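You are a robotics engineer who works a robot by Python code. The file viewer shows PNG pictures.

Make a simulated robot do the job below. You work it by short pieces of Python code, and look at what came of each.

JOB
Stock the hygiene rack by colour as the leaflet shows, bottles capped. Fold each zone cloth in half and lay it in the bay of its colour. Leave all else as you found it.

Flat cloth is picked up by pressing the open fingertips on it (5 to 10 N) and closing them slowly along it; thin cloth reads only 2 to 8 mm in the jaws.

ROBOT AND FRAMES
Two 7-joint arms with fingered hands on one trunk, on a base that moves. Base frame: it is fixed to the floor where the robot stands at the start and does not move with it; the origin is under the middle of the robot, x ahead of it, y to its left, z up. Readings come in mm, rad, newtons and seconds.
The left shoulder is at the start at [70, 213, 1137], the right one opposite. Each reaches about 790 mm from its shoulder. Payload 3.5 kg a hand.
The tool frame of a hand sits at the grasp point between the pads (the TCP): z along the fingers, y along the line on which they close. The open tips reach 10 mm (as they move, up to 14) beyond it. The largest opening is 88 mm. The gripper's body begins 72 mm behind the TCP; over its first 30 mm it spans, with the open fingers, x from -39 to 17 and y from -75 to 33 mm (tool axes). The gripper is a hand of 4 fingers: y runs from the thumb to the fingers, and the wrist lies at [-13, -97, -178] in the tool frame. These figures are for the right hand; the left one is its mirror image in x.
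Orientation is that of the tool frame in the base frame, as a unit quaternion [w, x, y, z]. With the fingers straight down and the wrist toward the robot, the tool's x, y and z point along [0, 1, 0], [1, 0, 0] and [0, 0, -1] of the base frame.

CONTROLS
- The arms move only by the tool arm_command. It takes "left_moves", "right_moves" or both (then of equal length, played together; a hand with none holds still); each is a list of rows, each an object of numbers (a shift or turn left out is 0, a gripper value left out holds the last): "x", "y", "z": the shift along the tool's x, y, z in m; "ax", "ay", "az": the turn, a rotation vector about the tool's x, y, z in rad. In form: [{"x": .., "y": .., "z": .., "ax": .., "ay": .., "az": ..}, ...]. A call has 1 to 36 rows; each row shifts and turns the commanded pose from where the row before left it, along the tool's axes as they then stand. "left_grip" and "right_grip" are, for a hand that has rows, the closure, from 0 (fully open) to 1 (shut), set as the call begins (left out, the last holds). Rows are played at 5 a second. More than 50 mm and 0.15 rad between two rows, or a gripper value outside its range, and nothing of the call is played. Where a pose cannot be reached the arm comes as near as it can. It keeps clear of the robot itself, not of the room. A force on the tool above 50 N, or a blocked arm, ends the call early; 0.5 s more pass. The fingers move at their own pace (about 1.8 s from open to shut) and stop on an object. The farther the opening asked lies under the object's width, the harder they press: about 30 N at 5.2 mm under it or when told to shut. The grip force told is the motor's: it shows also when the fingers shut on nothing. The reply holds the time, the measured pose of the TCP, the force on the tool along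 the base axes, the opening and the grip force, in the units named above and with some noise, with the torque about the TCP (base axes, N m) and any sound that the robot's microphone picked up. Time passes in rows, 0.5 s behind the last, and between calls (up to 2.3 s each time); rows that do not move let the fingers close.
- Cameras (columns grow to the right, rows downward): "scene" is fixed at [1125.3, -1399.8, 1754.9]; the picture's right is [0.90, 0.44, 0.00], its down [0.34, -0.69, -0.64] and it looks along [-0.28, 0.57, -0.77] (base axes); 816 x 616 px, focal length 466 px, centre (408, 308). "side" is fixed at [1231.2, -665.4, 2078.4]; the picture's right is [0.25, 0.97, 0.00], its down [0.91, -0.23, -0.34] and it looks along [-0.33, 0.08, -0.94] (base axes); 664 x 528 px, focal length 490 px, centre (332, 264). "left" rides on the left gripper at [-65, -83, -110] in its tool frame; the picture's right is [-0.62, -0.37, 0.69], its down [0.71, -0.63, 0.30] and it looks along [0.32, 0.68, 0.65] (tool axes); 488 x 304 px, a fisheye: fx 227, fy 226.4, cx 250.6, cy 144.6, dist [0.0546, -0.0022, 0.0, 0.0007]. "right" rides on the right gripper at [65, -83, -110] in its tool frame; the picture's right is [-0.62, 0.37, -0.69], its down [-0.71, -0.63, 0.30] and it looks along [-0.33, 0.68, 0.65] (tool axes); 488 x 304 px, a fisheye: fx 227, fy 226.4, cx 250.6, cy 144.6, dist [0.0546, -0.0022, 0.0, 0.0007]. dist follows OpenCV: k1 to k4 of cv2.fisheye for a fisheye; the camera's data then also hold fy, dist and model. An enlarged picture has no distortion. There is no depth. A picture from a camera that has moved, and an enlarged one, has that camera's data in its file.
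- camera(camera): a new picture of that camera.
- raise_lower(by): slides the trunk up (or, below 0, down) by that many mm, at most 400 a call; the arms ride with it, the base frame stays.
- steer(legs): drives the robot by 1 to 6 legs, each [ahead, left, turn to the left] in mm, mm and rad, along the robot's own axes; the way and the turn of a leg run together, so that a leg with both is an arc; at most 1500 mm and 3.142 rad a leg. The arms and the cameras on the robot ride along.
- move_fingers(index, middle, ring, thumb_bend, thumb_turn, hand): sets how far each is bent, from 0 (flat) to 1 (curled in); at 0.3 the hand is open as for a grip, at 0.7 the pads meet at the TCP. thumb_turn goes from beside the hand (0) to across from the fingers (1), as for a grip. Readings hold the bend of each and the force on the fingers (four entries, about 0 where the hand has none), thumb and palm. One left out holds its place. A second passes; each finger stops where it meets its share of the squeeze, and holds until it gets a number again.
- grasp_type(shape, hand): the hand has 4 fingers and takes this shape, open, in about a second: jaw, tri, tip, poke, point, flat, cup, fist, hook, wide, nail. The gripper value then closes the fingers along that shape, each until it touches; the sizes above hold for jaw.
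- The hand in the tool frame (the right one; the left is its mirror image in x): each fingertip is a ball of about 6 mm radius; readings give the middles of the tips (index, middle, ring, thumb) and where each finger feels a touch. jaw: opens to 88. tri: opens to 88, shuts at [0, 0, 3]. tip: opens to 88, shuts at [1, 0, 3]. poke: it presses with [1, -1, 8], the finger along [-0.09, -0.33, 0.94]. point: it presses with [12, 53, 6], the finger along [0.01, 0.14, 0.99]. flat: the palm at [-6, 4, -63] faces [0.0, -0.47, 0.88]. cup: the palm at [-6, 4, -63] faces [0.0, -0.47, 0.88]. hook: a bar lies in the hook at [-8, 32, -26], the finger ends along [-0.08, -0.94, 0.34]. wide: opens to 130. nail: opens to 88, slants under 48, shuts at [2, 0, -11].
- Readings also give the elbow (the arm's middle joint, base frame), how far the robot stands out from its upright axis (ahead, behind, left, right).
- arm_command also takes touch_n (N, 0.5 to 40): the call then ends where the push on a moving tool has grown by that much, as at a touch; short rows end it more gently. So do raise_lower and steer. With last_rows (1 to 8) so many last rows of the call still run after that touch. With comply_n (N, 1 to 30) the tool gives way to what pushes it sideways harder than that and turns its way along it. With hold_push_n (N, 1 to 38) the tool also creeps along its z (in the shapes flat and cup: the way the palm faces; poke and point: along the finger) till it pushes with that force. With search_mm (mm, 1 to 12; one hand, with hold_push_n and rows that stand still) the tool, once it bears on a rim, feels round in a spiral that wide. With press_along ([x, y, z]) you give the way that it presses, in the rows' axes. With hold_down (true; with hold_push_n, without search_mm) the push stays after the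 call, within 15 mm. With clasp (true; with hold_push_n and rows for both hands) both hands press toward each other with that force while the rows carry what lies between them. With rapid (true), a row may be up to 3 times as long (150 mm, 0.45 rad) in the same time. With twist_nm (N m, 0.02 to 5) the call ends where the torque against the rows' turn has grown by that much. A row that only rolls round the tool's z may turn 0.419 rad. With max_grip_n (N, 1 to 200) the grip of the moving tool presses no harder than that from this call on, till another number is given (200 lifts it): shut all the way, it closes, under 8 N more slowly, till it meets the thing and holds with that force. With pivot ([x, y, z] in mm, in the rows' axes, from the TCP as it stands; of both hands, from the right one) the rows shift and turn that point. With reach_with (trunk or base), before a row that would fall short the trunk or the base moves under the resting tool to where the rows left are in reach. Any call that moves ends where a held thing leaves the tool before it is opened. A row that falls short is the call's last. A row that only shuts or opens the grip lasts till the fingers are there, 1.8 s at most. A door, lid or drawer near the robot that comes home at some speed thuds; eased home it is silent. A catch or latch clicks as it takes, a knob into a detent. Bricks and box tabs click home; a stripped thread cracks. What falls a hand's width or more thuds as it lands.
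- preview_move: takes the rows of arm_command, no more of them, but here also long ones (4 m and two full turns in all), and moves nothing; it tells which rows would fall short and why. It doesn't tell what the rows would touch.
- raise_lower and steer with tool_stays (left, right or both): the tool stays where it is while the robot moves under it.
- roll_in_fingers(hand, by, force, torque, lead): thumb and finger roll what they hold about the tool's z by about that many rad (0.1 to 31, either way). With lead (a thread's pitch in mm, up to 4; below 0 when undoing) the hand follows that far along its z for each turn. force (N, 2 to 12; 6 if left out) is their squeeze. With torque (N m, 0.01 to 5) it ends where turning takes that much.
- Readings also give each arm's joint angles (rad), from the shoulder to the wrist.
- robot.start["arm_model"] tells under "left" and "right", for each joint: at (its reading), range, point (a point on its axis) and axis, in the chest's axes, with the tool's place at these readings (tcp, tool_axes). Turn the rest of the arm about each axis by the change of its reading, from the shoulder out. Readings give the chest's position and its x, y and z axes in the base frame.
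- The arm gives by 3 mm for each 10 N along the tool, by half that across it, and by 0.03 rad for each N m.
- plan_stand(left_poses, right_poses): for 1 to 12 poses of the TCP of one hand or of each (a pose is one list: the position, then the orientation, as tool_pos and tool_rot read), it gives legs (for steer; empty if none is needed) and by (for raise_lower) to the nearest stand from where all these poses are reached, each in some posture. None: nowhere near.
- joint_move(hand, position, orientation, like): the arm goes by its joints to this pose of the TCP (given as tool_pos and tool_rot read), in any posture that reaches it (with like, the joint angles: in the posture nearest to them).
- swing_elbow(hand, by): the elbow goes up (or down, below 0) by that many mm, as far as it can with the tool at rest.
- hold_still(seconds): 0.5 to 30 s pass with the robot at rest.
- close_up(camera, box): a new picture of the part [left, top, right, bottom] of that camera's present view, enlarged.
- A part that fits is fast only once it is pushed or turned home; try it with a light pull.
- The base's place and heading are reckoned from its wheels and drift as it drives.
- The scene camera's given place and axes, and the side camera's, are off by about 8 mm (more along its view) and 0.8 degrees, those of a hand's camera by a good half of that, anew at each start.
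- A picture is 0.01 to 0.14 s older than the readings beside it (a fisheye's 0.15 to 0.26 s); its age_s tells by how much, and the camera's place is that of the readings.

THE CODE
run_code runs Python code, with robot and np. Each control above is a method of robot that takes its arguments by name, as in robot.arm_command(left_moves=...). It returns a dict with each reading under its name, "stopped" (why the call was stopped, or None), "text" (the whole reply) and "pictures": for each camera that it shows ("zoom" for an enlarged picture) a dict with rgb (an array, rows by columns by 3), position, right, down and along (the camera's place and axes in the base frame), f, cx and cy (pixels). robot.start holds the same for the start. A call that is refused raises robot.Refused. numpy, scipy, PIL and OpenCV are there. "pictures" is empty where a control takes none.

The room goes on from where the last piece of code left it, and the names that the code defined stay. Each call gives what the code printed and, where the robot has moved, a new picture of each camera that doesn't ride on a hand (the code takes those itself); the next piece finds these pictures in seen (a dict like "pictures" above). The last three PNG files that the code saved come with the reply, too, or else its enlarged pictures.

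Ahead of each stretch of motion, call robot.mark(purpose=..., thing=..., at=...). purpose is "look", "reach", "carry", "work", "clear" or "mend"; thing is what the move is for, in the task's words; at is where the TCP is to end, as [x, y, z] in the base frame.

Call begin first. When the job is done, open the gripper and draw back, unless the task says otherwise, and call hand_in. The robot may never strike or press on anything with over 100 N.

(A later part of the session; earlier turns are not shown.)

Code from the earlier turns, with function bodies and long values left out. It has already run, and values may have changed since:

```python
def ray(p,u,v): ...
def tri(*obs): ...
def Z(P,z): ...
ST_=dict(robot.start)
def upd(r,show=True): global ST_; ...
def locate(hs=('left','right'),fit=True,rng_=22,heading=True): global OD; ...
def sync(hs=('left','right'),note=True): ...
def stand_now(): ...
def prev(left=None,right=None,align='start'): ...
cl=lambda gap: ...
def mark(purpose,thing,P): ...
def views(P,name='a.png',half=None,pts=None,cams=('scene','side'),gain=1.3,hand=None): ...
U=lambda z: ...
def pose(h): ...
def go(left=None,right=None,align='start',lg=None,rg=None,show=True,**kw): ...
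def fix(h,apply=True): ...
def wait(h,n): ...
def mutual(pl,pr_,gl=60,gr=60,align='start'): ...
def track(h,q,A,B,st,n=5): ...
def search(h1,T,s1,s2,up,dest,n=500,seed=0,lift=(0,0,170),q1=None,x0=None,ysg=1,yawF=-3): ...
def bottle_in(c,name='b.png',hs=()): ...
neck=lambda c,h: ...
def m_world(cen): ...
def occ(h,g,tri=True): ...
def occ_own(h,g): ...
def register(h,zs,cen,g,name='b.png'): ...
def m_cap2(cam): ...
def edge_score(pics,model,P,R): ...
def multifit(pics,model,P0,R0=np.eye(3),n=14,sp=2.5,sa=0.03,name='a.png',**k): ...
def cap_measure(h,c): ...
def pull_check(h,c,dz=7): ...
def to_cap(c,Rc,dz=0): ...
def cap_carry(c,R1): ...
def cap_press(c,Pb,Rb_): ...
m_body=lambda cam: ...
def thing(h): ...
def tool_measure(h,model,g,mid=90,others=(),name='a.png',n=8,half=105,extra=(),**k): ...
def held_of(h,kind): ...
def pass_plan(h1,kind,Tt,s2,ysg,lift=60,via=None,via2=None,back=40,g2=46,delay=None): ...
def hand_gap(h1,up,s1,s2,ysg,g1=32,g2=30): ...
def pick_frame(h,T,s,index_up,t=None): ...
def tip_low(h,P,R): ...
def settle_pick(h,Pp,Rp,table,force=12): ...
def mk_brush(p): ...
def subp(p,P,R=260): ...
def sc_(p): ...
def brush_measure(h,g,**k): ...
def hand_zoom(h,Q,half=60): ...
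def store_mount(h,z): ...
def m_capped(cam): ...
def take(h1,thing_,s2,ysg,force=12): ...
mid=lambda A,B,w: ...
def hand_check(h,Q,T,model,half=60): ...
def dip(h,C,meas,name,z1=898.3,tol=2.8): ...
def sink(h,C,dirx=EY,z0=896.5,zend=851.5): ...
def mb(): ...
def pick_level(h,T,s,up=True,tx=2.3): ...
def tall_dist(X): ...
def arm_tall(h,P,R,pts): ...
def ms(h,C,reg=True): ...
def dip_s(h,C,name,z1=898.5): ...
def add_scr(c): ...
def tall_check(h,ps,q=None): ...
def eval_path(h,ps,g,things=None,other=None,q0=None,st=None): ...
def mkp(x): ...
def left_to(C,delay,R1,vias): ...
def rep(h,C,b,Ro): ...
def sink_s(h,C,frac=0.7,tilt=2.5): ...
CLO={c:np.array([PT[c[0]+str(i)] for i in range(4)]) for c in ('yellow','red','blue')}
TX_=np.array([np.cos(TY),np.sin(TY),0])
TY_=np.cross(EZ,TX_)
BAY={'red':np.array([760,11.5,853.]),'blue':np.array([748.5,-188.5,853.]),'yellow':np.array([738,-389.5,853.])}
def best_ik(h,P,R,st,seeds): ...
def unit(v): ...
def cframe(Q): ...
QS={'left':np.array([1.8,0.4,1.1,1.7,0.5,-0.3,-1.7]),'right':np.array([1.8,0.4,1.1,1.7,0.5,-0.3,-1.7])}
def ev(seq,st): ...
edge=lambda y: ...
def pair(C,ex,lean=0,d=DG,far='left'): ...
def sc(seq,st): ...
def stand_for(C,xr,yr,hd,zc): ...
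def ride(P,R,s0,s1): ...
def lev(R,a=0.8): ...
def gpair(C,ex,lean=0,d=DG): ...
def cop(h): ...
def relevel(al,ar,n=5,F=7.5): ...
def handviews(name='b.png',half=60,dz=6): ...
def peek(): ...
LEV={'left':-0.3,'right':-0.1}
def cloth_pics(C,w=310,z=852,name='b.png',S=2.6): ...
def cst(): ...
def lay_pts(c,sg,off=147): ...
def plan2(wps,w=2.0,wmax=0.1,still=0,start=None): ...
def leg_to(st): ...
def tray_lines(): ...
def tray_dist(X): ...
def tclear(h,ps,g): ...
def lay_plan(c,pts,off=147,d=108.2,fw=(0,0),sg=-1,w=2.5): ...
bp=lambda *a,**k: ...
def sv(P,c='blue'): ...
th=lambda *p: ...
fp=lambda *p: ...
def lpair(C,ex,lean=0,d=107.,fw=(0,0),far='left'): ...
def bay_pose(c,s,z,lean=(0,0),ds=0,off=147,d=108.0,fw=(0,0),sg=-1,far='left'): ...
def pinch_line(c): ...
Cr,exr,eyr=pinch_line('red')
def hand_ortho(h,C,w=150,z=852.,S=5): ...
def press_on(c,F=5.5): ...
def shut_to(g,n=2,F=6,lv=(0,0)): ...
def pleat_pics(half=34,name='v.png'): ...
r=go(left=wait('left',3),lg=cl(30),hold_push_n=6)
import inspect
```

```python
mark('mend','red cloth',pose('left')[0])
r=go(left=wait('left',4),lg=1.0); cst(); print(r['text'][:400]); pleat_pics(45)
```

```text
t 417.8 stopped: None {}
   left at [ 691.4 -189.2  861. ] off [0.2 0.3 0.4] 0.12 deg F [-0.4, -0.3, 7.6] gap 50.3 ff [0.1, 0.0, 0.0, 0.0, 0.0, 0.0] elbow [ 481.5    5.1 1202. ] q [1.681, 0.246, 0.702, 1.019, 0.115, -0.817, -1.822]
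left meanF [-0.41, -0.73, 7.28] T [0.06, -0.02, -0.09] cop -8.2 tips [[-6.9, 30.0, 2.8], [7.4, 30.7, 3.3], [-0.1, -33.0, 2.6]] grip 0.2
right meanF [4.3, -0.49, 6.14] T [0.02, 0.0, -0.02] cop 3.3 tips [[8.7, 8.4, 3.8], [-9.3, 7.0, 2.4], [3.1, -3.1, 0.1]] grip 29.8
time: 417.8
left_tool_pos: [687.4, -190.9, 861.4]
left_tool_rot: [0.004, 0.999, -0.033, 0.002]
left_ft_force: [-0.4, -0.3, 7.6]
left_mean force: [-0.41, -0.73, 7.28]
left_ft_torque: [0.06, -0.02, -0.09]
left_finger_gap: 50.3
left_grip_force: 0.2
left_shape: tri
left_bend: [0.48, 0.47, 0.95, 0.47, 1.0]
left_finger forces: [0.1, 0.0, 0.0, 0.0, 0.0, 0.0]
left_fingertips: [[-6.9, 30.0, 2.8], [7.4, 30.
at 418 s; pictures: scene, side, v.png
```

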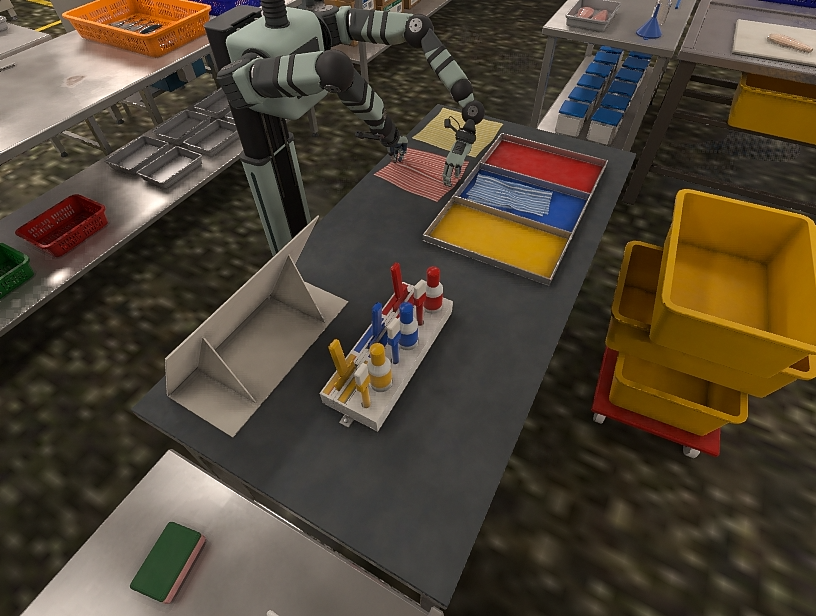

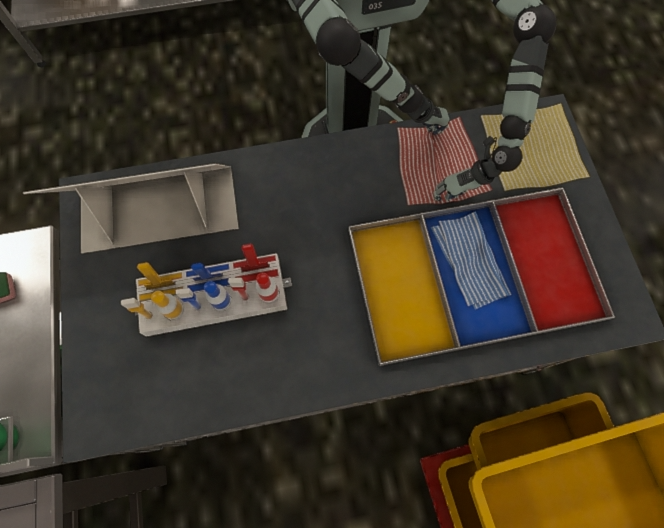

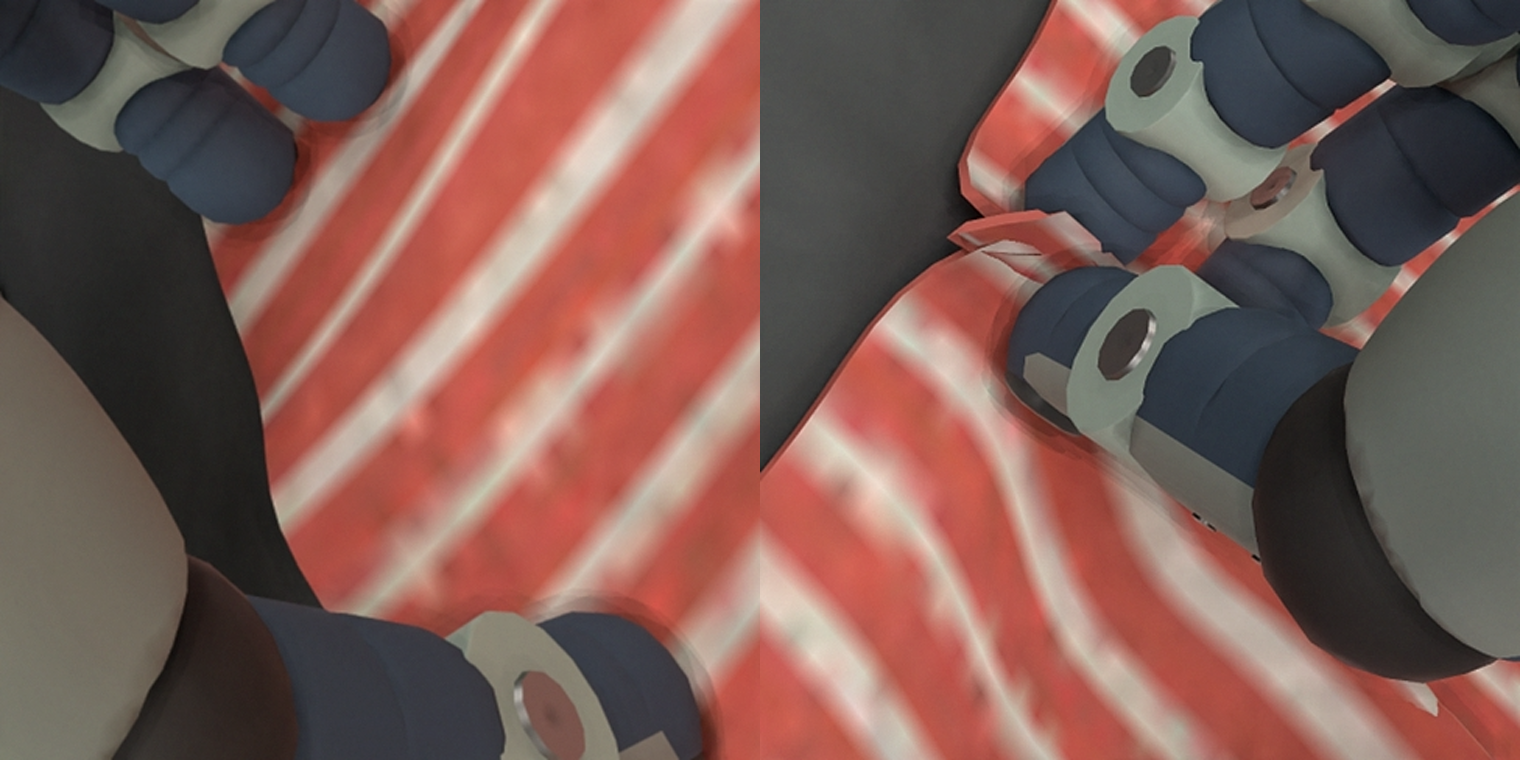

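```python
P,R=pose('left')
r=go(left=[(P+U(0.5),R)]*2,lg=cl(60)); cst()
r=go(left=wait('left',4),lg=1.0,hold_push_n=6); cst(); pleat_pics(45)
```

```text
t 419.1 stopped: None {}
   left at [ 691.6 -189.   861.2] off [ 0.6  0.7 -1. ] 0.24 deg F [0.5, -0.3, 5.1] gap 63.0 ff [0.1, 0.1, 0.0, 0.1, 0.0, 0.0] elbow [ 481.5    5.1 1202. ] q [1.679, 0.248, 0.702, 1.019, 0.112, -0.817, -1.824]
left meanF [-0.41, -0.73, 7.28] T [0.05, -0.03, 0.01] cop -6.9 tips [[-7.0, 34.1, 2.8], [6.8, 40.4, 3.4], [-0.6, -39.2, 1.7]] grip 23.1
right meanF [4.3, -0.49, 6.14] T [0.0, -0.02, 0.02] cop 0.0 tips [[7.0, 9.5, 2.9], [-9.3, 7.0, 2.4], [3.1, -3.1, 0.1]] grip 30.1
t 420.7 stopped: None {}
   left at [ 692.2 -189.2  859.8] off [ 0.6 -0.3 -1.4] 0.33 deg F [1.2, 0.7, 8.9] gap 6.7 ff [0.0, 0.1, 0.0, 0.1, 0.0, 0.1] elbow [ 478.1    5.7 1197.5] q [1.676, 0.246, 0.702, 1.014, 0.11, -0.819, -1.824]
left meanF [-0.5, -1.04, 5.96] T [-0.08, -0.01, -0.01] cop 13.4 tips [[-10.7, 7.6, 2.5], [10.7, 7.1, 1.2], [-2.7, 3.4, -3.3]] grip 30.1
right meanF [3.89, -0.51, 6.25] T [-0.02, -0.02, 0.02] cop -3.2 tips [[6.7, 7.3, 3.2], [-9.3, 7.0, 2.4], [3.1, -3.1, 0.1]] grip 29.9
at 421 s; pictures: scene, side, v.png
```

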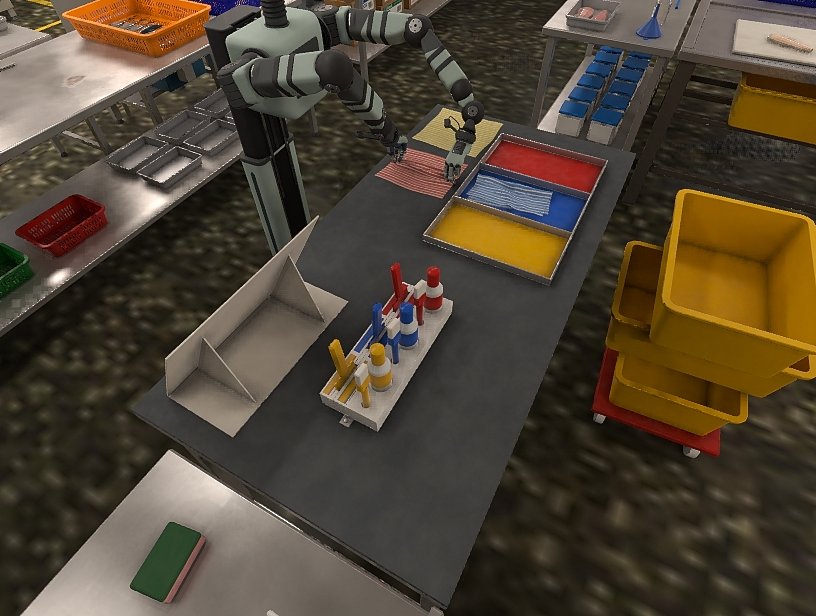

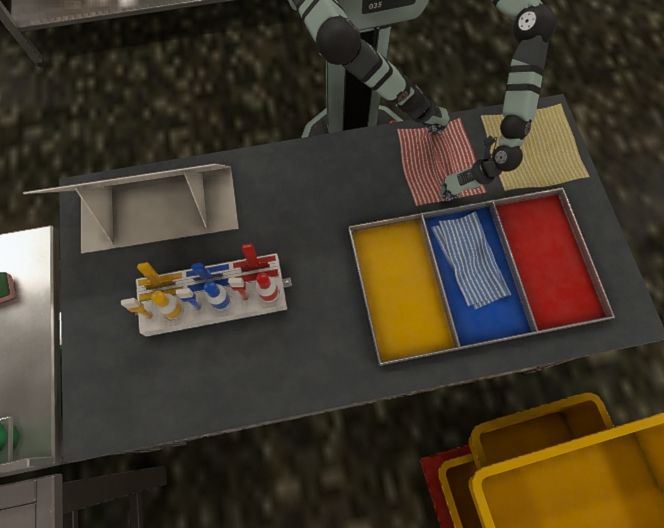

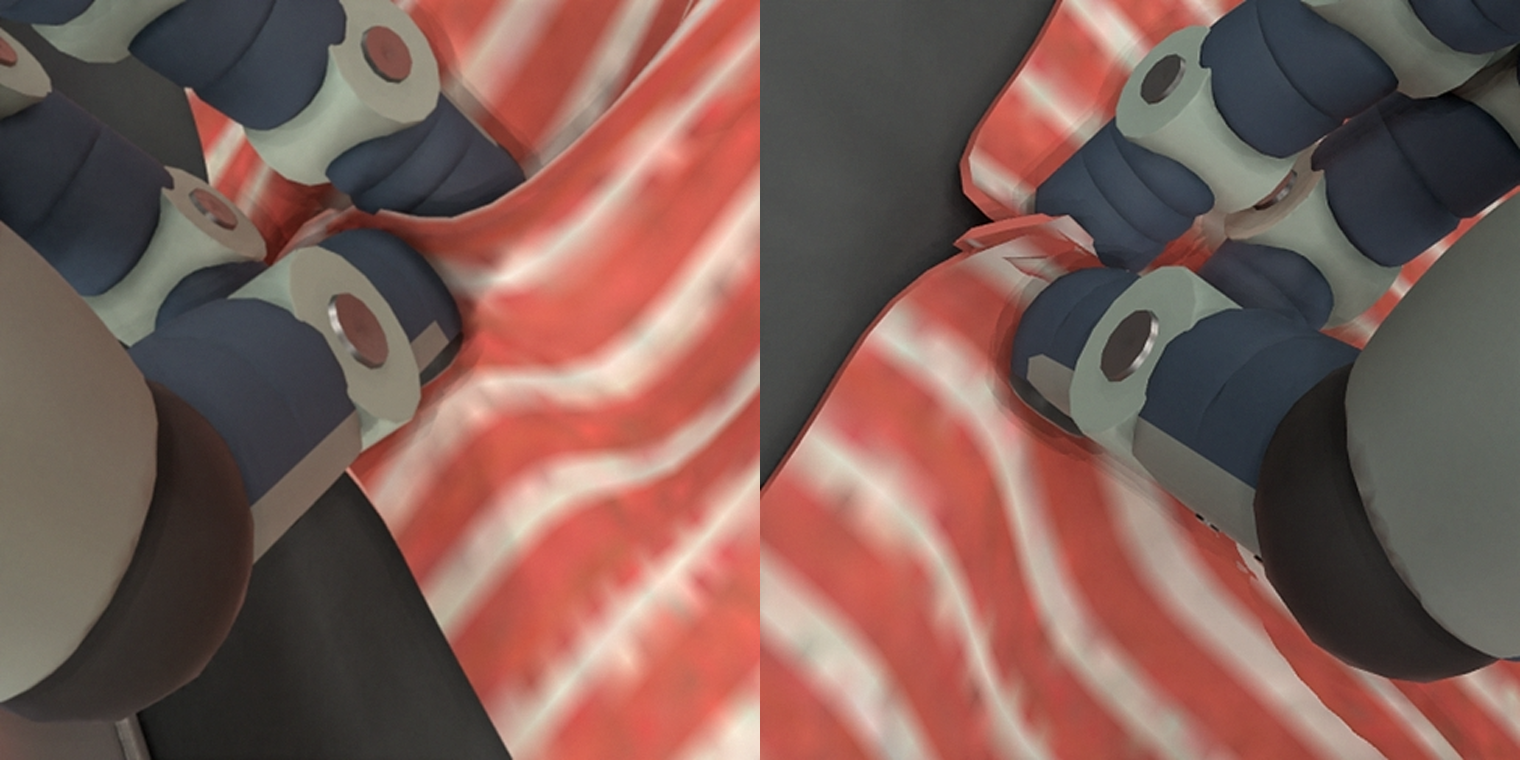

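```python
a,b=cloth_pics(Cr,w=320,S=2.4)
print(Cr, CLO['red'])
```

```text
[ 587.4 -179.6  852.3] [[ 467.2  -42.9  852. ]
 [ 719.2  -63.5  853.1]
 [ 701.7 -312.8  852. ]
 [ 449.8 -292.6  852.3]]
at 422 s; pictures: b.png
```

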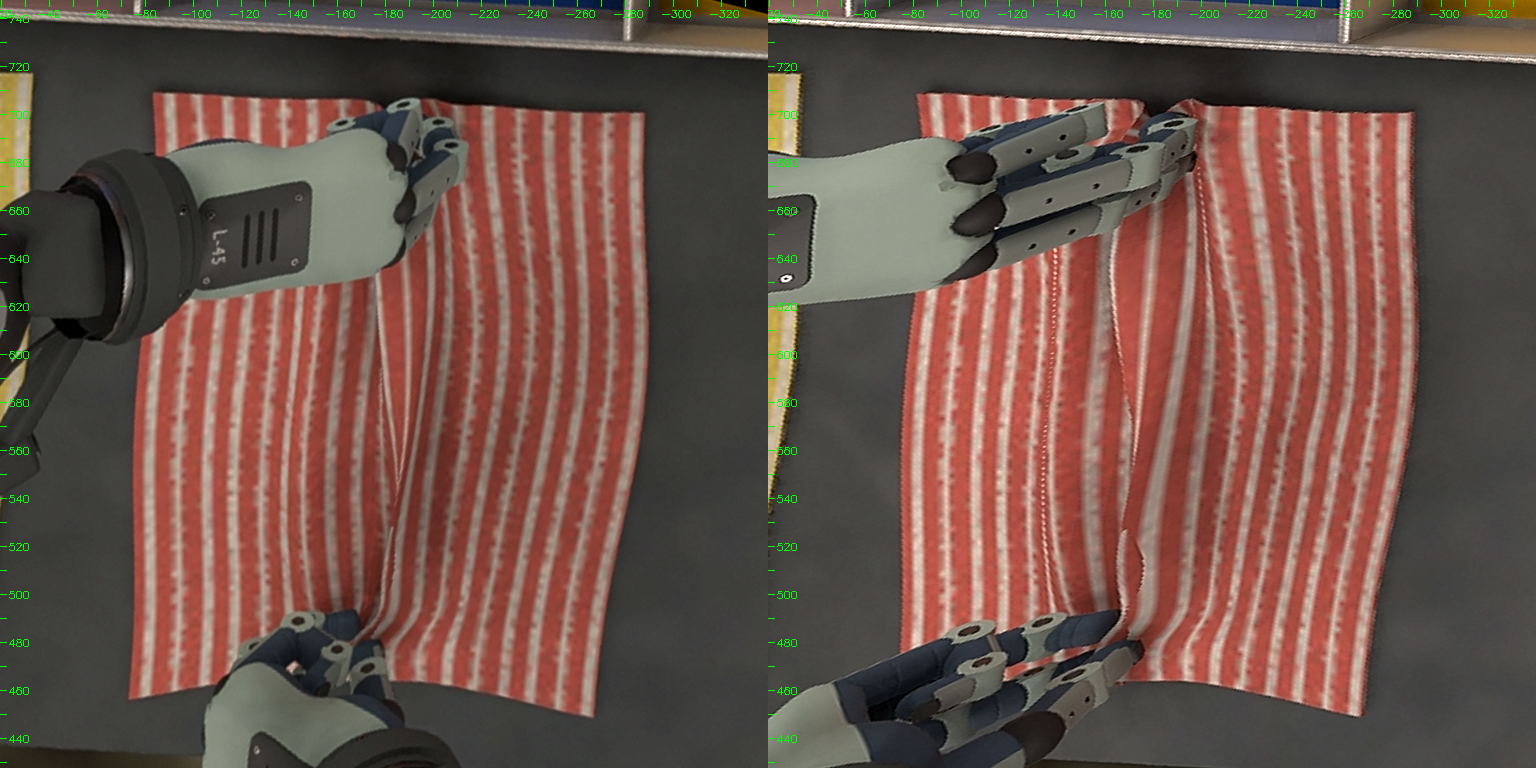

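```python
import itertools
print(QS, stand_now(), [edge(y) for y in (-300,-200,-100,-50,0)])
LP=[(-27,1018,0),(-28,968,8),(20,955,15),(78,920,23),(123,888,25)]
for sg in (1,-1):
    res=[]
    for y,hd,fw in itertools.product((-200,-160,-130,-100,-75),(-0.3,-0.15,0,0.08,0.2,0.35),(0,8,14)):
        st=(edge(y)-12,y,hd,1190)
        if np.hypot(st[0]-500,st[1]-215)<300: continue
        seq=[bay_pose('red',s,z,(l,l),fw=(fw,0),sg=sg) for s,z,l in LP]
        m,det=sc(seq,st); res.append((round(m,3),np.round(st,2).tolist(),fw,det))
    res.sort(key=lambda a:-a[0]); print(sg)
    for r_ in res[:10]: print(r_)
```

```text
{'left': array([ 1.8,  0.4,  1.1,  1.7,  0.5, -0.3, -1.7]), 'right': array([ 1.8,  0.4,  1.1,  1.7,  0.5, -0.3, -1.7])} (np.float64(121.2884262510117), np.float64(-260.9915121470038), np.float64(-0.0018309636641989143), np.float64(1191.4906957574556)) [420.79386257505, 426.1974649766511, 431.6010673782522, 434.3028685790527, 437.00466977985326]
1
(np.float64(0.186), [420.95, -75.0, 0.08, 1190.0], 14, [(np.float64(-0.01), np.float64(0.88)), (np.float64(-0.11), np.float64(1.59))])
(np.float64(0.108), [420.95, -75.0, 0.08, 1190.0], 8, [(np.float64(-0.1), np.float64(0.68)), (np.float64(-0.11), np.float64(1.59))])
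(np.float64(0.104), [419.6, -100.0, 0.08, 1190.0], 14, [(np.float64(0.06), np.float64(0.84)), (np.float64(-0.2), np.float64(1.48))])
(np.float64(0.084), [420.95, -75.0, 0.0, 1190.0], 8, [(np.float64(0.06), np.float64(0.87)), (np.float64(-0.22), np.float64(1.5))])
(np.float64(0.084), [420.95, -75.0, 0.0, 1190.0], 14, [(np.float64(0.13), np.float64(1.03)), (np.float64(-0.22), np.float64(1.5))])
(np.float64(0.076), [419.6, -100.0, 0.08, 1190.0], 8, [(np.float64(-0.03), np.float64(0.63)), (np.float64(-0.2), np.float64(1.48))])
(np.float64(0.034), [420.95, -75.0, 0.2, 1190.0], 14, [(np.float64(-0.26), np.float64(0.56)), (np.float64(0.04), np.float64(1.72))])
(np.float64(0.032), [420.95, -75.0, 0.0, 1190.0], 0, [(np.float64(-0.06), np.float64(0.55)), (np.float64(-0.22), np.float64(1.5))])
(np.float64(-0.0), [417.98, -130.0, 0.08, 1190.0], 8, [(np.float64(0.05), np.float64(0.52)), (np.float64(-0.3), np.float64(1.34))])
(np.float64(-0.0), [417.98, -130.0, 0.08, 1190.0], 14, [(np.float64(0.13), np.float64(0.78)), (np.float64(-0.3), np.float64(1.34))])
-1
(np.float64(0.212), [419.6, -100.0, 0.08, 1190.0], 14, [(np.float64(-0.06), np.float64(0.94)), (np.float64(-0.09), np.float64(1.5))])
(np.float64(0.197), [420.95, -75.0, 0.0, 1190.0], 8, [(np.float64(-0.06), np.float64(0.88)), (np.float64(-0.1), np.float64(1.52))])
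(np.float64(0.197), [420.95, -75.0, 0.0, 1190.0], 14, [(np.float64(0.02), np.float64(1.05)), (np.float64(-0.1), np.float64(1.52))])
(np.float64(0.17), [420.95, -75.0, 0.08, 1190.0], 14, [(np.float64(-0.13), np.float64(0.89)), (np.float64(-0.0), np.float64(1.61))])
(np.float64(0.147), [419.6, -100.0, 0.08, 1190.0], 8, [(np.float64(-0.15), np.float64(0.75)), (np.float64(-0.09), np.float64(1.5))])
(np.float64(0.109), [419.6, -100.0, 0.0, 1190.0], 8, [(np.float64(0.01), np.float64(0.93)), (np.float64(-0.19), np.float64(1.41))])
(np.float64(0.109), [419.6, -100.0, 0.0, 1190.0], 14, [(np.float64(0.08), np.float64(1.09)), (np.float64(-0.19), np.float64(1.41))])
(np.float64(0.106), [417.98, -130.0, 0.08, 1190.0], 8, [(np.float64(-0.08), np.float64(0.74)), (np.float64(-0.19), np.float64(1.36))])
(np.float64(0.106), [417.98, -130.0, 0.08, 1190.0], 14, [(np.float64(0.01), np.float64(0.93)), (np.float64(-0.19), np.float64(1.36))])
(np.float64(0.083), [419.6, -100.0, 0.0, 1190.0], 0, [(np.float64(-0.12), np.float64(0.64)), (np.float64(-0.19), np.float64(1.41))])
at 422 s; pictures: none, as the robot has not moved
```

```python
S0={h:pose(h) for h in ('left','right')}
C0=(S0['left'][0]+S0['right'][0])/2; e0=unit(Z(S0['left'][0]-S0['right'][0],0)); print(C0,np.degrees(np.arctan2(e0[1],e0[0])),np.linalg.norm(S0['left'][0]-S0['right'][0]))
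W1={h:(S0[h][0]+U(14),S0[h][1]) for h in S0}
W2={h:(Z(S0[h][0],900)+e0*(0.6 if h=='left' else -0.6),S0[h][1]) for h in S0}
W3=lpair(Z(C0,1022),e0,d=107.0,fw=(6,0))
ps=plan2([(W1,6),(W2,10),(W3,14)],w=2,still=2)
print(len(ps['left'])); prev(**ps)
mark('carry','red cloth',W3['left'][0])
r=go(**ps); cst()
v=views(Z(C0,960),'a.png',half=190); handviews('v.png',half=110,dz=60)
```

```text
[ 586.8 -180.4  861.1] -4.804233411950902 211.5789765317573
18
preview: every row is in reach
left 
t 425.6 stopped: None {}
   left at [ 690.5 -189.5 1018.8] off [-3.  -0.1 -3.2] 0.69 deg F [-3.4, -0.2, 0.4] gap 1.4 ff [0.0, 0.1, 0.0, 0.0, 0.0, 0.1] elbow [ 449.6   32.1 1310.7] q [2.08, 0.335, 0.703, 1.29, 0.166, -0.848, -1.723]
   right at [ 480.2 -172.  1021.1] off [ 0.1 -1.6 -2.5] 0.48 deg F [4.0, 0.6, -0.1] gap 0.1 ff [0.0, 0.1, 0.1, 0.1, 0.0, 0.0] elbow [ 413.4 -494.2 1379.2] q [2.32, 0.148, 0.906, 2.046, 0.157, -0.162, -1.051]
left meanF [-3.49, 0.12, 0.46] T [-0.04, 0.01, 0.0] cop 40.0 tips [[-8.4, 8.1, 4.4], [9.3, 6.2, 2.1], [-1.7, 3.7, -1.2]] grip 30.1
right meanF [3.42, -0.14, -0.49] T [-0.03, 0.04, 0.0] cop -30.0 tips [[7.1, 9.3, 4.4], [-7.9, -0.4, -0.1], [2.9, 1.3, -0.3]] grip 30.4
at 427 s; pictures: scene, side, a.png, v.png
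```

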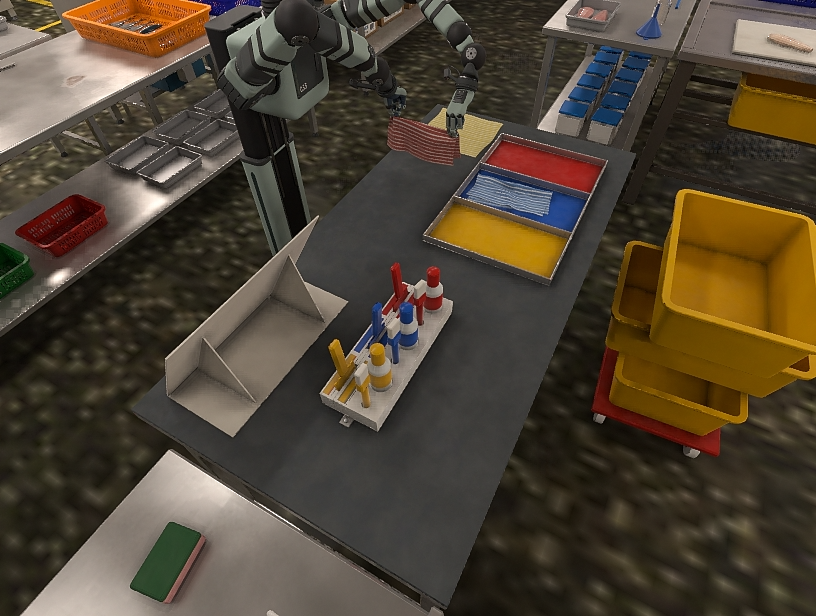

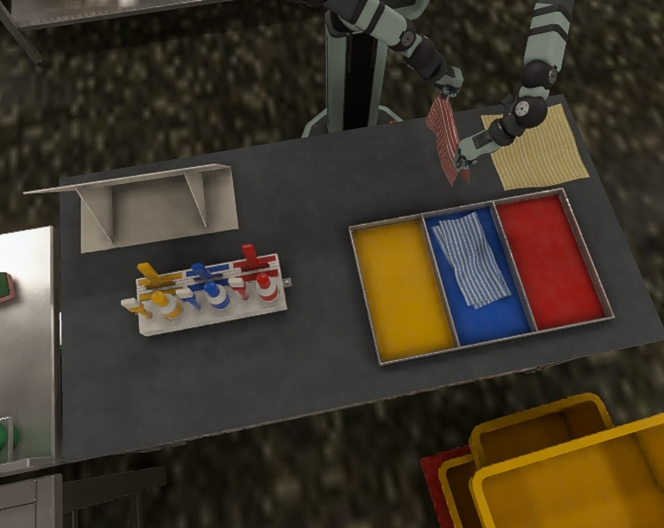

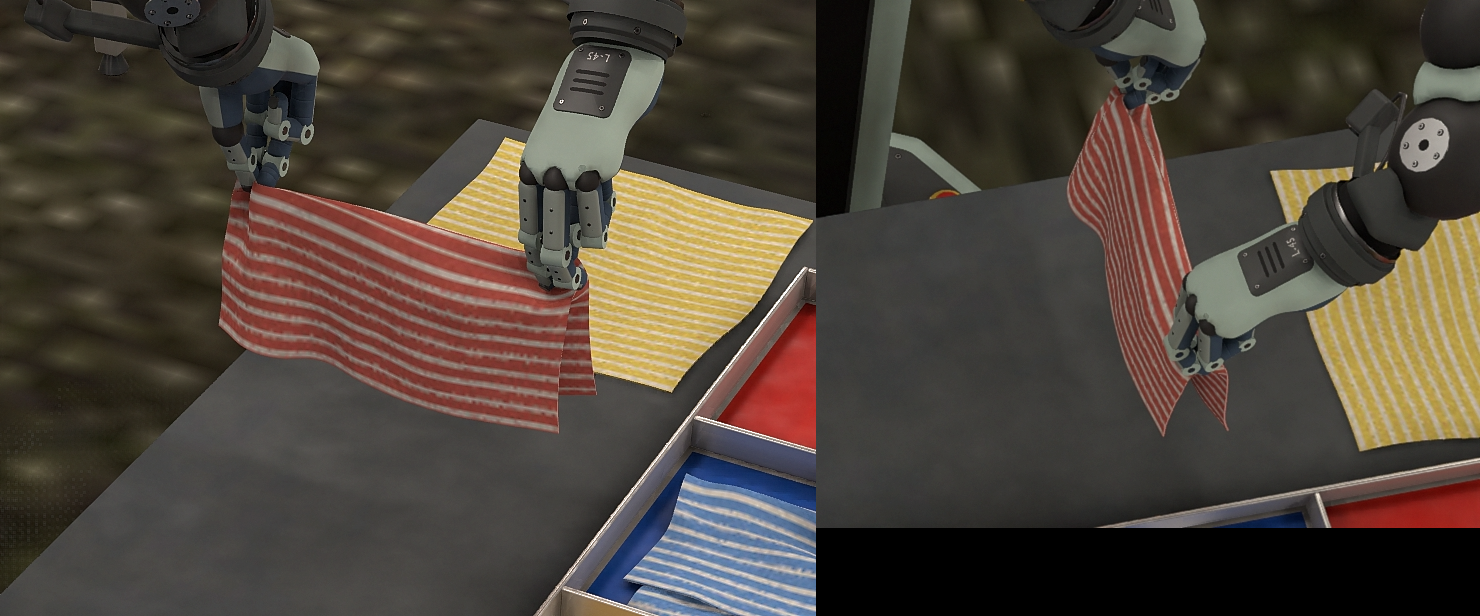

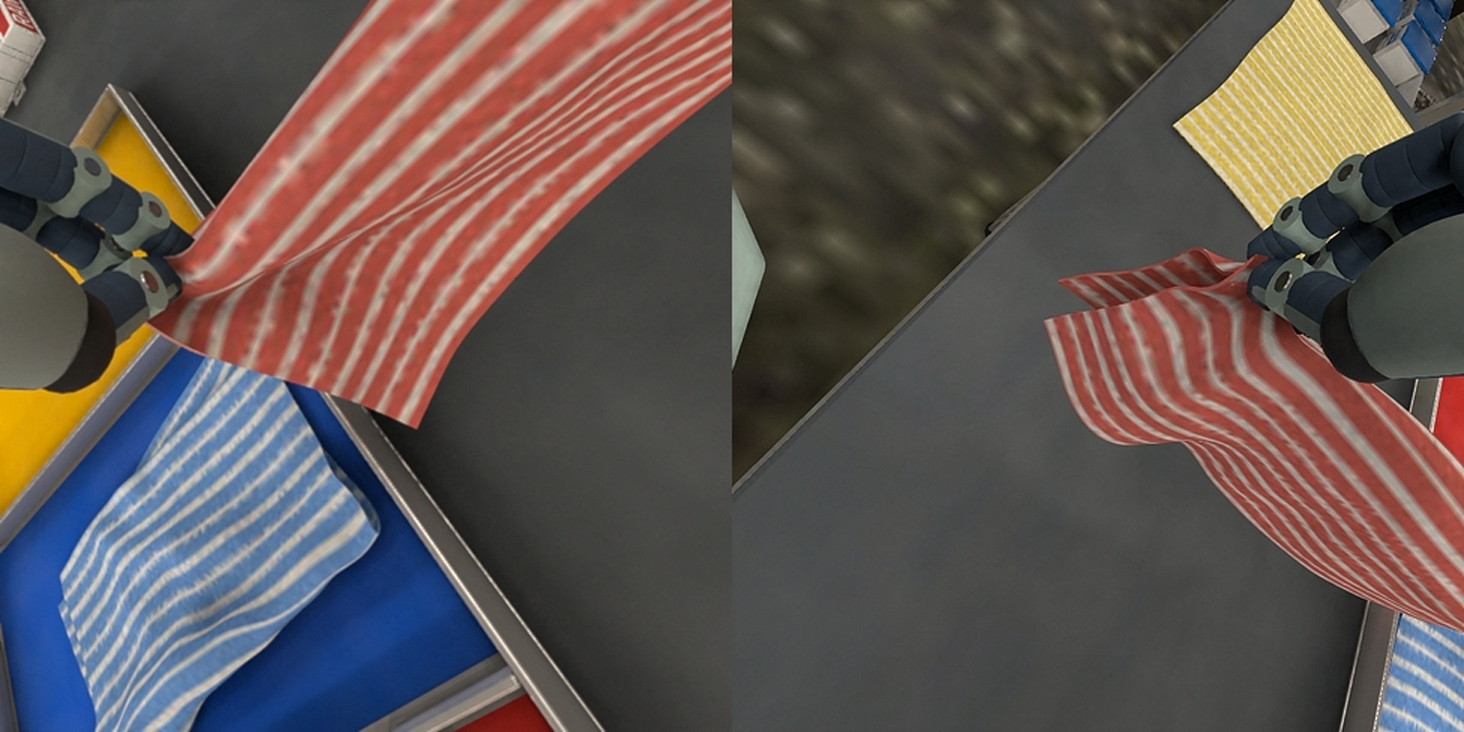

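```python
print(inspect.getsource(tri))
print(tri([(v['scene'],(558,432)),(v['side'],(347,436))]))
print(tri([(v['scene'],(596,394)),(v['side'],(412,430))]))
```

```text
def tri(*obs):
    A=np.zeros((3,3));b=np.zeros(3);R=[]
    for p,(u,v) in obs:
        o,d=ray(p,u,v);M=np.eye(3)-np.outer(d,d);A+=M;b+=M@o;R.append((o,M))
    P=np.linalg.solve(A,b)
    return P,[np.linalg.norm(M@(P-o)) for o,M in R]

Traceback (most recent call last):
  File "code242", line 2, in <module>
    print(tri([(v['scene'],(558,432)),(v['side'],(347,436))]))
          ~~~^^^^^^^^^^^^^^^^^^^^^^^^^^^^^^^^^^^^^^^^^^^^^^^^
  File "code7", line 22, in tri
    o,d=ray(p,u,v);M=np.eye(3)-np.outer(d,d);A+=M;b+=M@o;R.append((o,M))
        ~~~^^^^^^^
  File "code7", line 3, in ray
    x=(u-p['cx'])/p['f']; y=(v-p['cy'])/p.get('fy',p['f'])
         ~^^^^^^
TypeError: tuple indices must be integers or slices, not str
at 427 s; pictures: none, as the robot has not moved
```

```python
print(tri((v['scene'],(558,432)),(v['side'],(347,436))))
print(tri((v['scene'],(596,394)),(v['side'],(412,430))))
zr=hand_zoom('right',pose('right')[0]-U(60),110); zl=hand_zoom('left',pose('left')[0]-U(60),110)
print(zr['rgb'].shape)
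print('near -y',tri((v['scene'],(219,324)),(zr,((1045-732)/1.5,321/1.5))))
print('far +y',tri((v['scene'],(596,394)),(zl,(417/1.5,429/1.5))))
o,d=ray(zr,(1058-732)/1.5,282/1.5)
for z in (920,910,900,890): print(o+d*(z-o[2])/d[2])
print(pose('left')[0],pose('right')[0])
```

```text
(array([ 697.6, -197.7,  915.7]), [np.float64(0.10296486990098262), np.float64(0.10296486990099632)])
(array([ 704.6, -151.4,  916.5]), [np.float64(0.3952391919033747), np.float64(0.39523919190361806)])
(488, 488, 3)
near -y (array([ 455.4, -179.4,  918.9]), [np.float64(0.9716157375457516), np.float64(0.9716157375458155)])
far +y (array([ 702.3, -149.9,  914.9]), [np.float64(1.402959766897163), np.float64(1.4029597668972091)])
[ 451.2 -164.4  920. ]
[ 453.4 -160.5  910. ]
[ 455.7 -156.6  900. ]
[ 457.9 -152.7  890. ]
[ 690.5 -189.5 1018.8] [ 480.2 -172.  1021.1]
at 427 s; pictures: 1408_zoom.png, 1409_zoom.png
```

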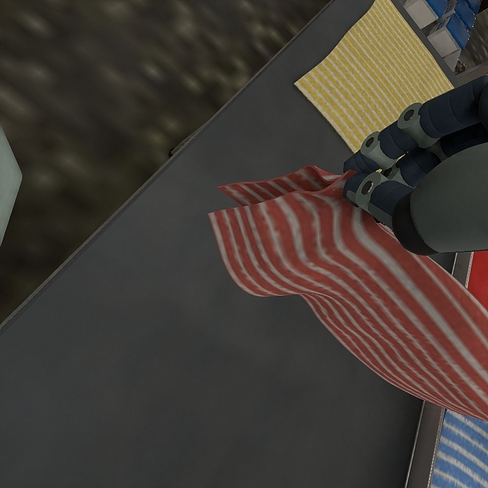

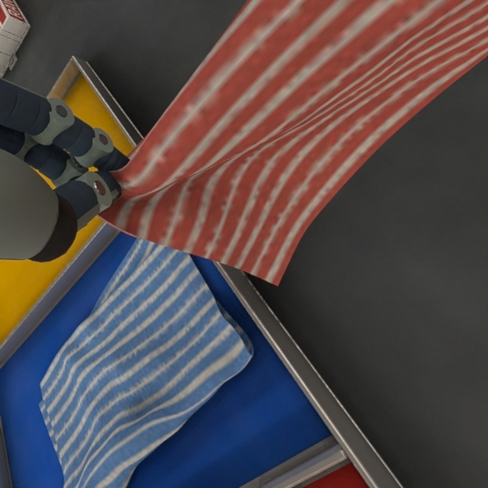

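```python
STL=(419.0,-104.0,0.08,stand_now()[3])
DD=105.0
LP=[(-32,1018,0),(-32,960,8),(20,950,15),(78,918,23),(130,887,25)]
seq=[bay_pose('red',s,z,(l,l),fw=(12,0),sg=-1,d=DD) for s,z,l in LP]
print(sc(seq,STL))
s0=stand_now()
G={h:ride(*seq[0][h],STL,s0) for h in ('left','right')}
print({h:G[h][0] for h in G})
ps=plan2([(G,24)],w=2,still=0); print(len(ps['left'])); prev(**ps)
for h in ps: print(h,eval_path(h,ps[h],0))
L=leg_to(STL); print(L)
```

```text
(np.float64(0.18012411195123135), [(np.float64(-0.09), np.float64(0.9)), (np.float64(-0.12), np.float64(1.45))])
{'left': array([ 738.4,  -77.2, 1018. ]), 'right': array([ 530.3,  -48.7, 1018. ])}
8
preview: every row is in reach
left 
left {'e': np.float64(0.022422645457969057), 'q2': np.float64(0.330855450157012), 'q4': np.float64(1.2704768936963484), 'stand': np.float64(688.1709783658547), 'tall': np.float64(509.81045962166536), 'thing': 1000000000.0, 'lim': np.float64(0.732285450157012), 'dq': np.float64(1.1259414597263464), 'q': array([ 2. ,  0.4,  0.6,  1. ,  0.1, -1.1, -1.9])}
right {'e': np.float64(0.10730495013308997), 'q2': np.float64(-0.21741942040673726), 'q4': np.float64(2.01951570417634), 'stand': np.float64(459.5590937588519), 'tall': np.float64(550.8471749953907), 'thing': 1000000000.0, 'lim': np.float64(0.18401057959326275), 'dq': np.float64(1.4656005234873735), 'q': array([ 2.2, -0.2,  1. ,  1.5,  0.2, -0.3, -0.9])}
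[303.16251457666027, 142.89696286296473, 0.08383096366419891]
at 427 s; pictures: scene, side
```

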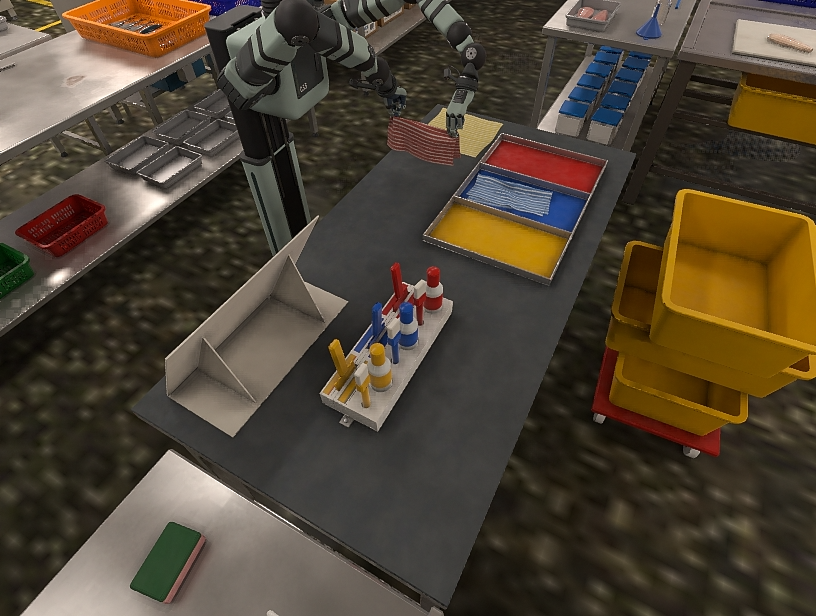

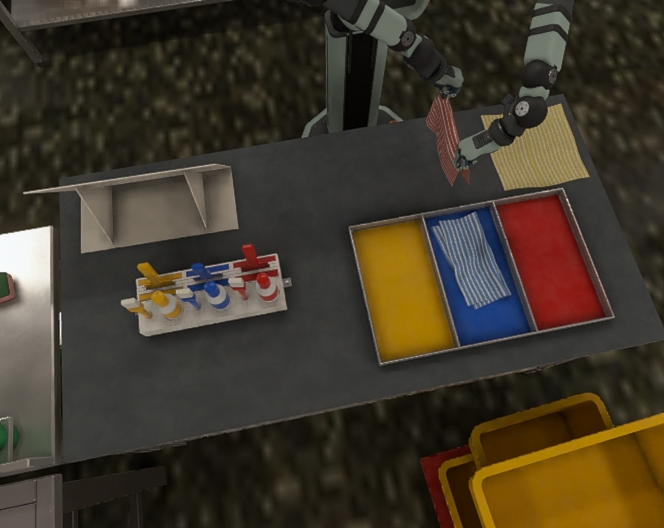

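```python
mark('carry','red cloth',seq[0]['left'][0])
r=go(**ps); cst()
if r['stopped'] is None and abs(ST_['left_ft_force'][0])<6:
    L=leg_to(STL); r=upd(robot.steer(legs=[L])); sync()
    HB={h:np.zeros(3) for h in ('left','right')}
    locate(); locate(rng_=12); fix('left'); fix('right')
    print(stand_now(),pose('left')[0],pose('right')[0],{h:seq[0][h][0] for h in HB})
v=views(Z((pose('left')[0]+pose('right')[0])/2,950),'a.png',half=200)
```

```text
t 428.8 stopped: None {}
   left at [ 738.9  -76.5 1017.8] off [ 1.5  1.8 -0.7] 0.31 deg F [-2.9, 0.0, 0.6] gap 1.4 ff [0.0, 0.0, 0.0, 0.0, 0.1, 0.0] elbow [ 444.2   62.2 1285.2] q [2.011, 0.443, 0.571, 1.03, 0.019, -1.061, -1.922]
   right at [ 530.4  -49.2 1017.1] off [ 0.2 -1.4 -2.6] 0.36 deg F [3.0, 0.1, -0.2] gap 0.1 ff [0.0, 0.1, 0.1, 0.1, 0.0, 0.0] elbow [ 423.3 -384.5 1341.5] q [2.187, -0.223, 0.969, 1.504, 0.201, -0.321, -0.918]
left meanF [-3.49, 0.12, 0.46] T [-0.01, 0.05, -0.02] cop 10.0 tips [[-8.4, 8.1, 4.4], [9.3, 6.2, 2.1], [-1.7, 3.7, -1.2]] grip 29.9
right meanF [3.42, -0.14, -0.49] T [0.01, 0.03, 0.05] cop 10.0 tips [[7.1, 9.3, 4.4], [-7.9, -0.4, -0.1], [2.9, 1.3, -0.3]] grip 30.8
t 432.1 stopped: None
  l [1011.3, 126.2, 1017.4] F [-3.9, 0.2, -0.4] gap 1.4 grip 29.8 ff [0.1, 0.0, 0.0, 0.0, 0.0, 0.1] q [2.012, 0.443, 0.572, 1.03, 0.021, -1.063, -1.922]
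  r [801.5, 136.1, 1014.5] F [2.7, 0.5, -0.4] gap 0.1 grip 30.1 ff [0.1, 0.0, 0.0, 0.1, 0.0, 0.0] q [2.187, -0.223, 0.97, 1.506, 0.202, -0.319, -0.916]
left [('scene', 0.88, np.float64(0.85))] one view, level shift [-1.6  3.   0. ]
right [] 
OD [5.2 4.4 0.8 2.1] res px [-0.  0.]
left [('scene', 0.88, np.float64(0.85))] one view, level shift [-0.5  1.2  0. ]
right [] 
OD [5.  5.4 0.8 2.4] res px [-0.  0.]
left plate [('scene', 0.89)] seen-expected [ 0.  -0.1 -0.2] total bias [ 0.  -0.1 -0.2]
right plate not seen
(np.float64(414.5562219770773), np.float64(-100.01734362048633), np.float64(0.08037179983670205), np.float64(1191.4003929467344)) [1014.1  133.2 1018.4] [ 803.7  142.9 1015.1] {'left': array([1018.5,  128.1, 1018. ]), 'right': array([ 808.7,  139.1, 1018. ])}
at 433 s; pictures: scene, side, a.png
```

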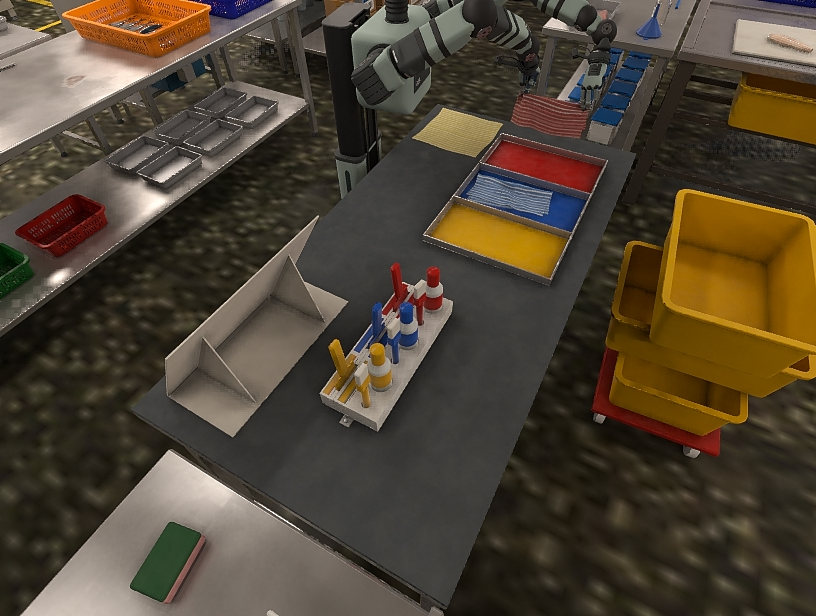

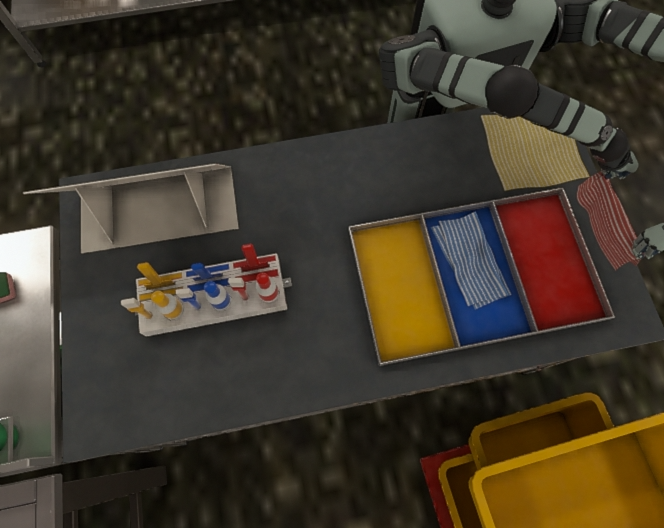

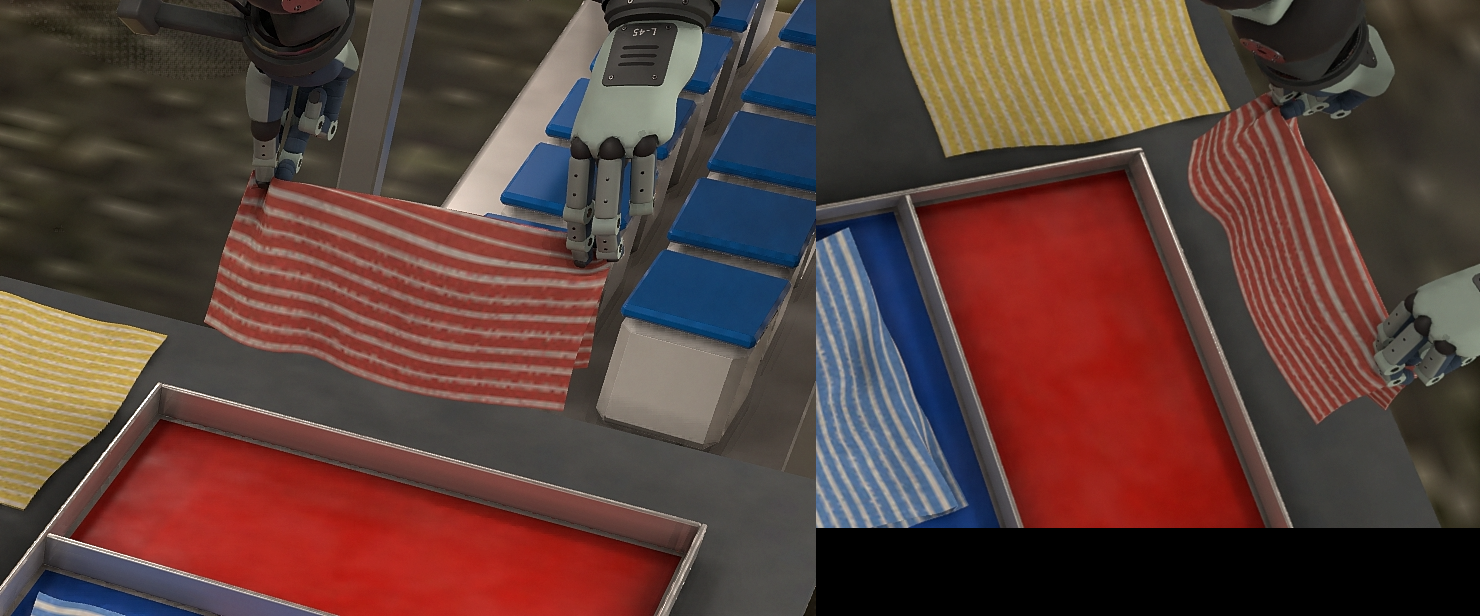

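```python
def sb(P,c='red',sg=-1):
    d=np.array(P)-BAY[c]; return np.array([d@TX_, sg*(d@TY_)+98, P[2]])
print('bulge',sb(tri((v['scene'],(265,347)),(v['side'],(376,178)))[0]),'far corner',sb(tri((v['scene'],(563,409)),(v['side'],(502,423)))[0]),sb(tri((v['scene'],(587,368)),(v['side'],(570,409)))[0]))
DD=104.6
LP=[(-36,960,6),(20,950,15),(78,919,23),(120,893,25)]
seq=[bay_pose('red',s,z,(l,l),fw=(12,0),sg=-1,d=DD) for s,z,l in LP]
ps=plan2([(seq[0],14),(seq[1],13),(seq[2],13),(seq[3],11)],w=2,still=2); print(len(ps['left'])); prev(**ps)
for h in ps: print(h,eval_path(h,ps[h],0),tclear(h,ps[h],2))
mutual(ps['left'],ps['right'],2,2)
```

```text
bulge [ 53.9  -3.7 921.1] far corner [254.5 -29.5 912.4] [254.9 -82.7 914.1]
23
preview: every row is in reach
left 
left {'e': np.float64(0.04787054848020828), 'q2': np.float64(-0.1469884129629804), 'q4': np.float64(1.1051093711716122), 'stand': np.float64(810.3787578122945), 'tall': np.float64(637.1104508133136), 'thing': 1000000000.0, 'lim': np.float64(0.2544415870370196), 'dq': np.float64(2.0380446214784507), 'q': array([ 1.8, -0.1,  0.5,  1. ,  0.3, -0.7, -1.8])} (43.5, 881.3)
right {'e': np.float64(0.02532723451192142), 'q2': np.float64(-0.22333422050222435), 'q4': np.float64(1.9389195953120417), 'stand': np.float64(508.81329179260035), 'tall': np.float64(365.5816962920156), 'thing': 1000000000.0, 'lim': np.float64(0.17809577949777566), 'dq': np.float64(3.7162106882894057), 'q': array([ 1.8,  0.4,  0.6,  1.9, -0.5,  0. , -1.7])} (34.9, 882.1)
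hand to hand (82, 22)
at 433 s; pictures: scene, side
```

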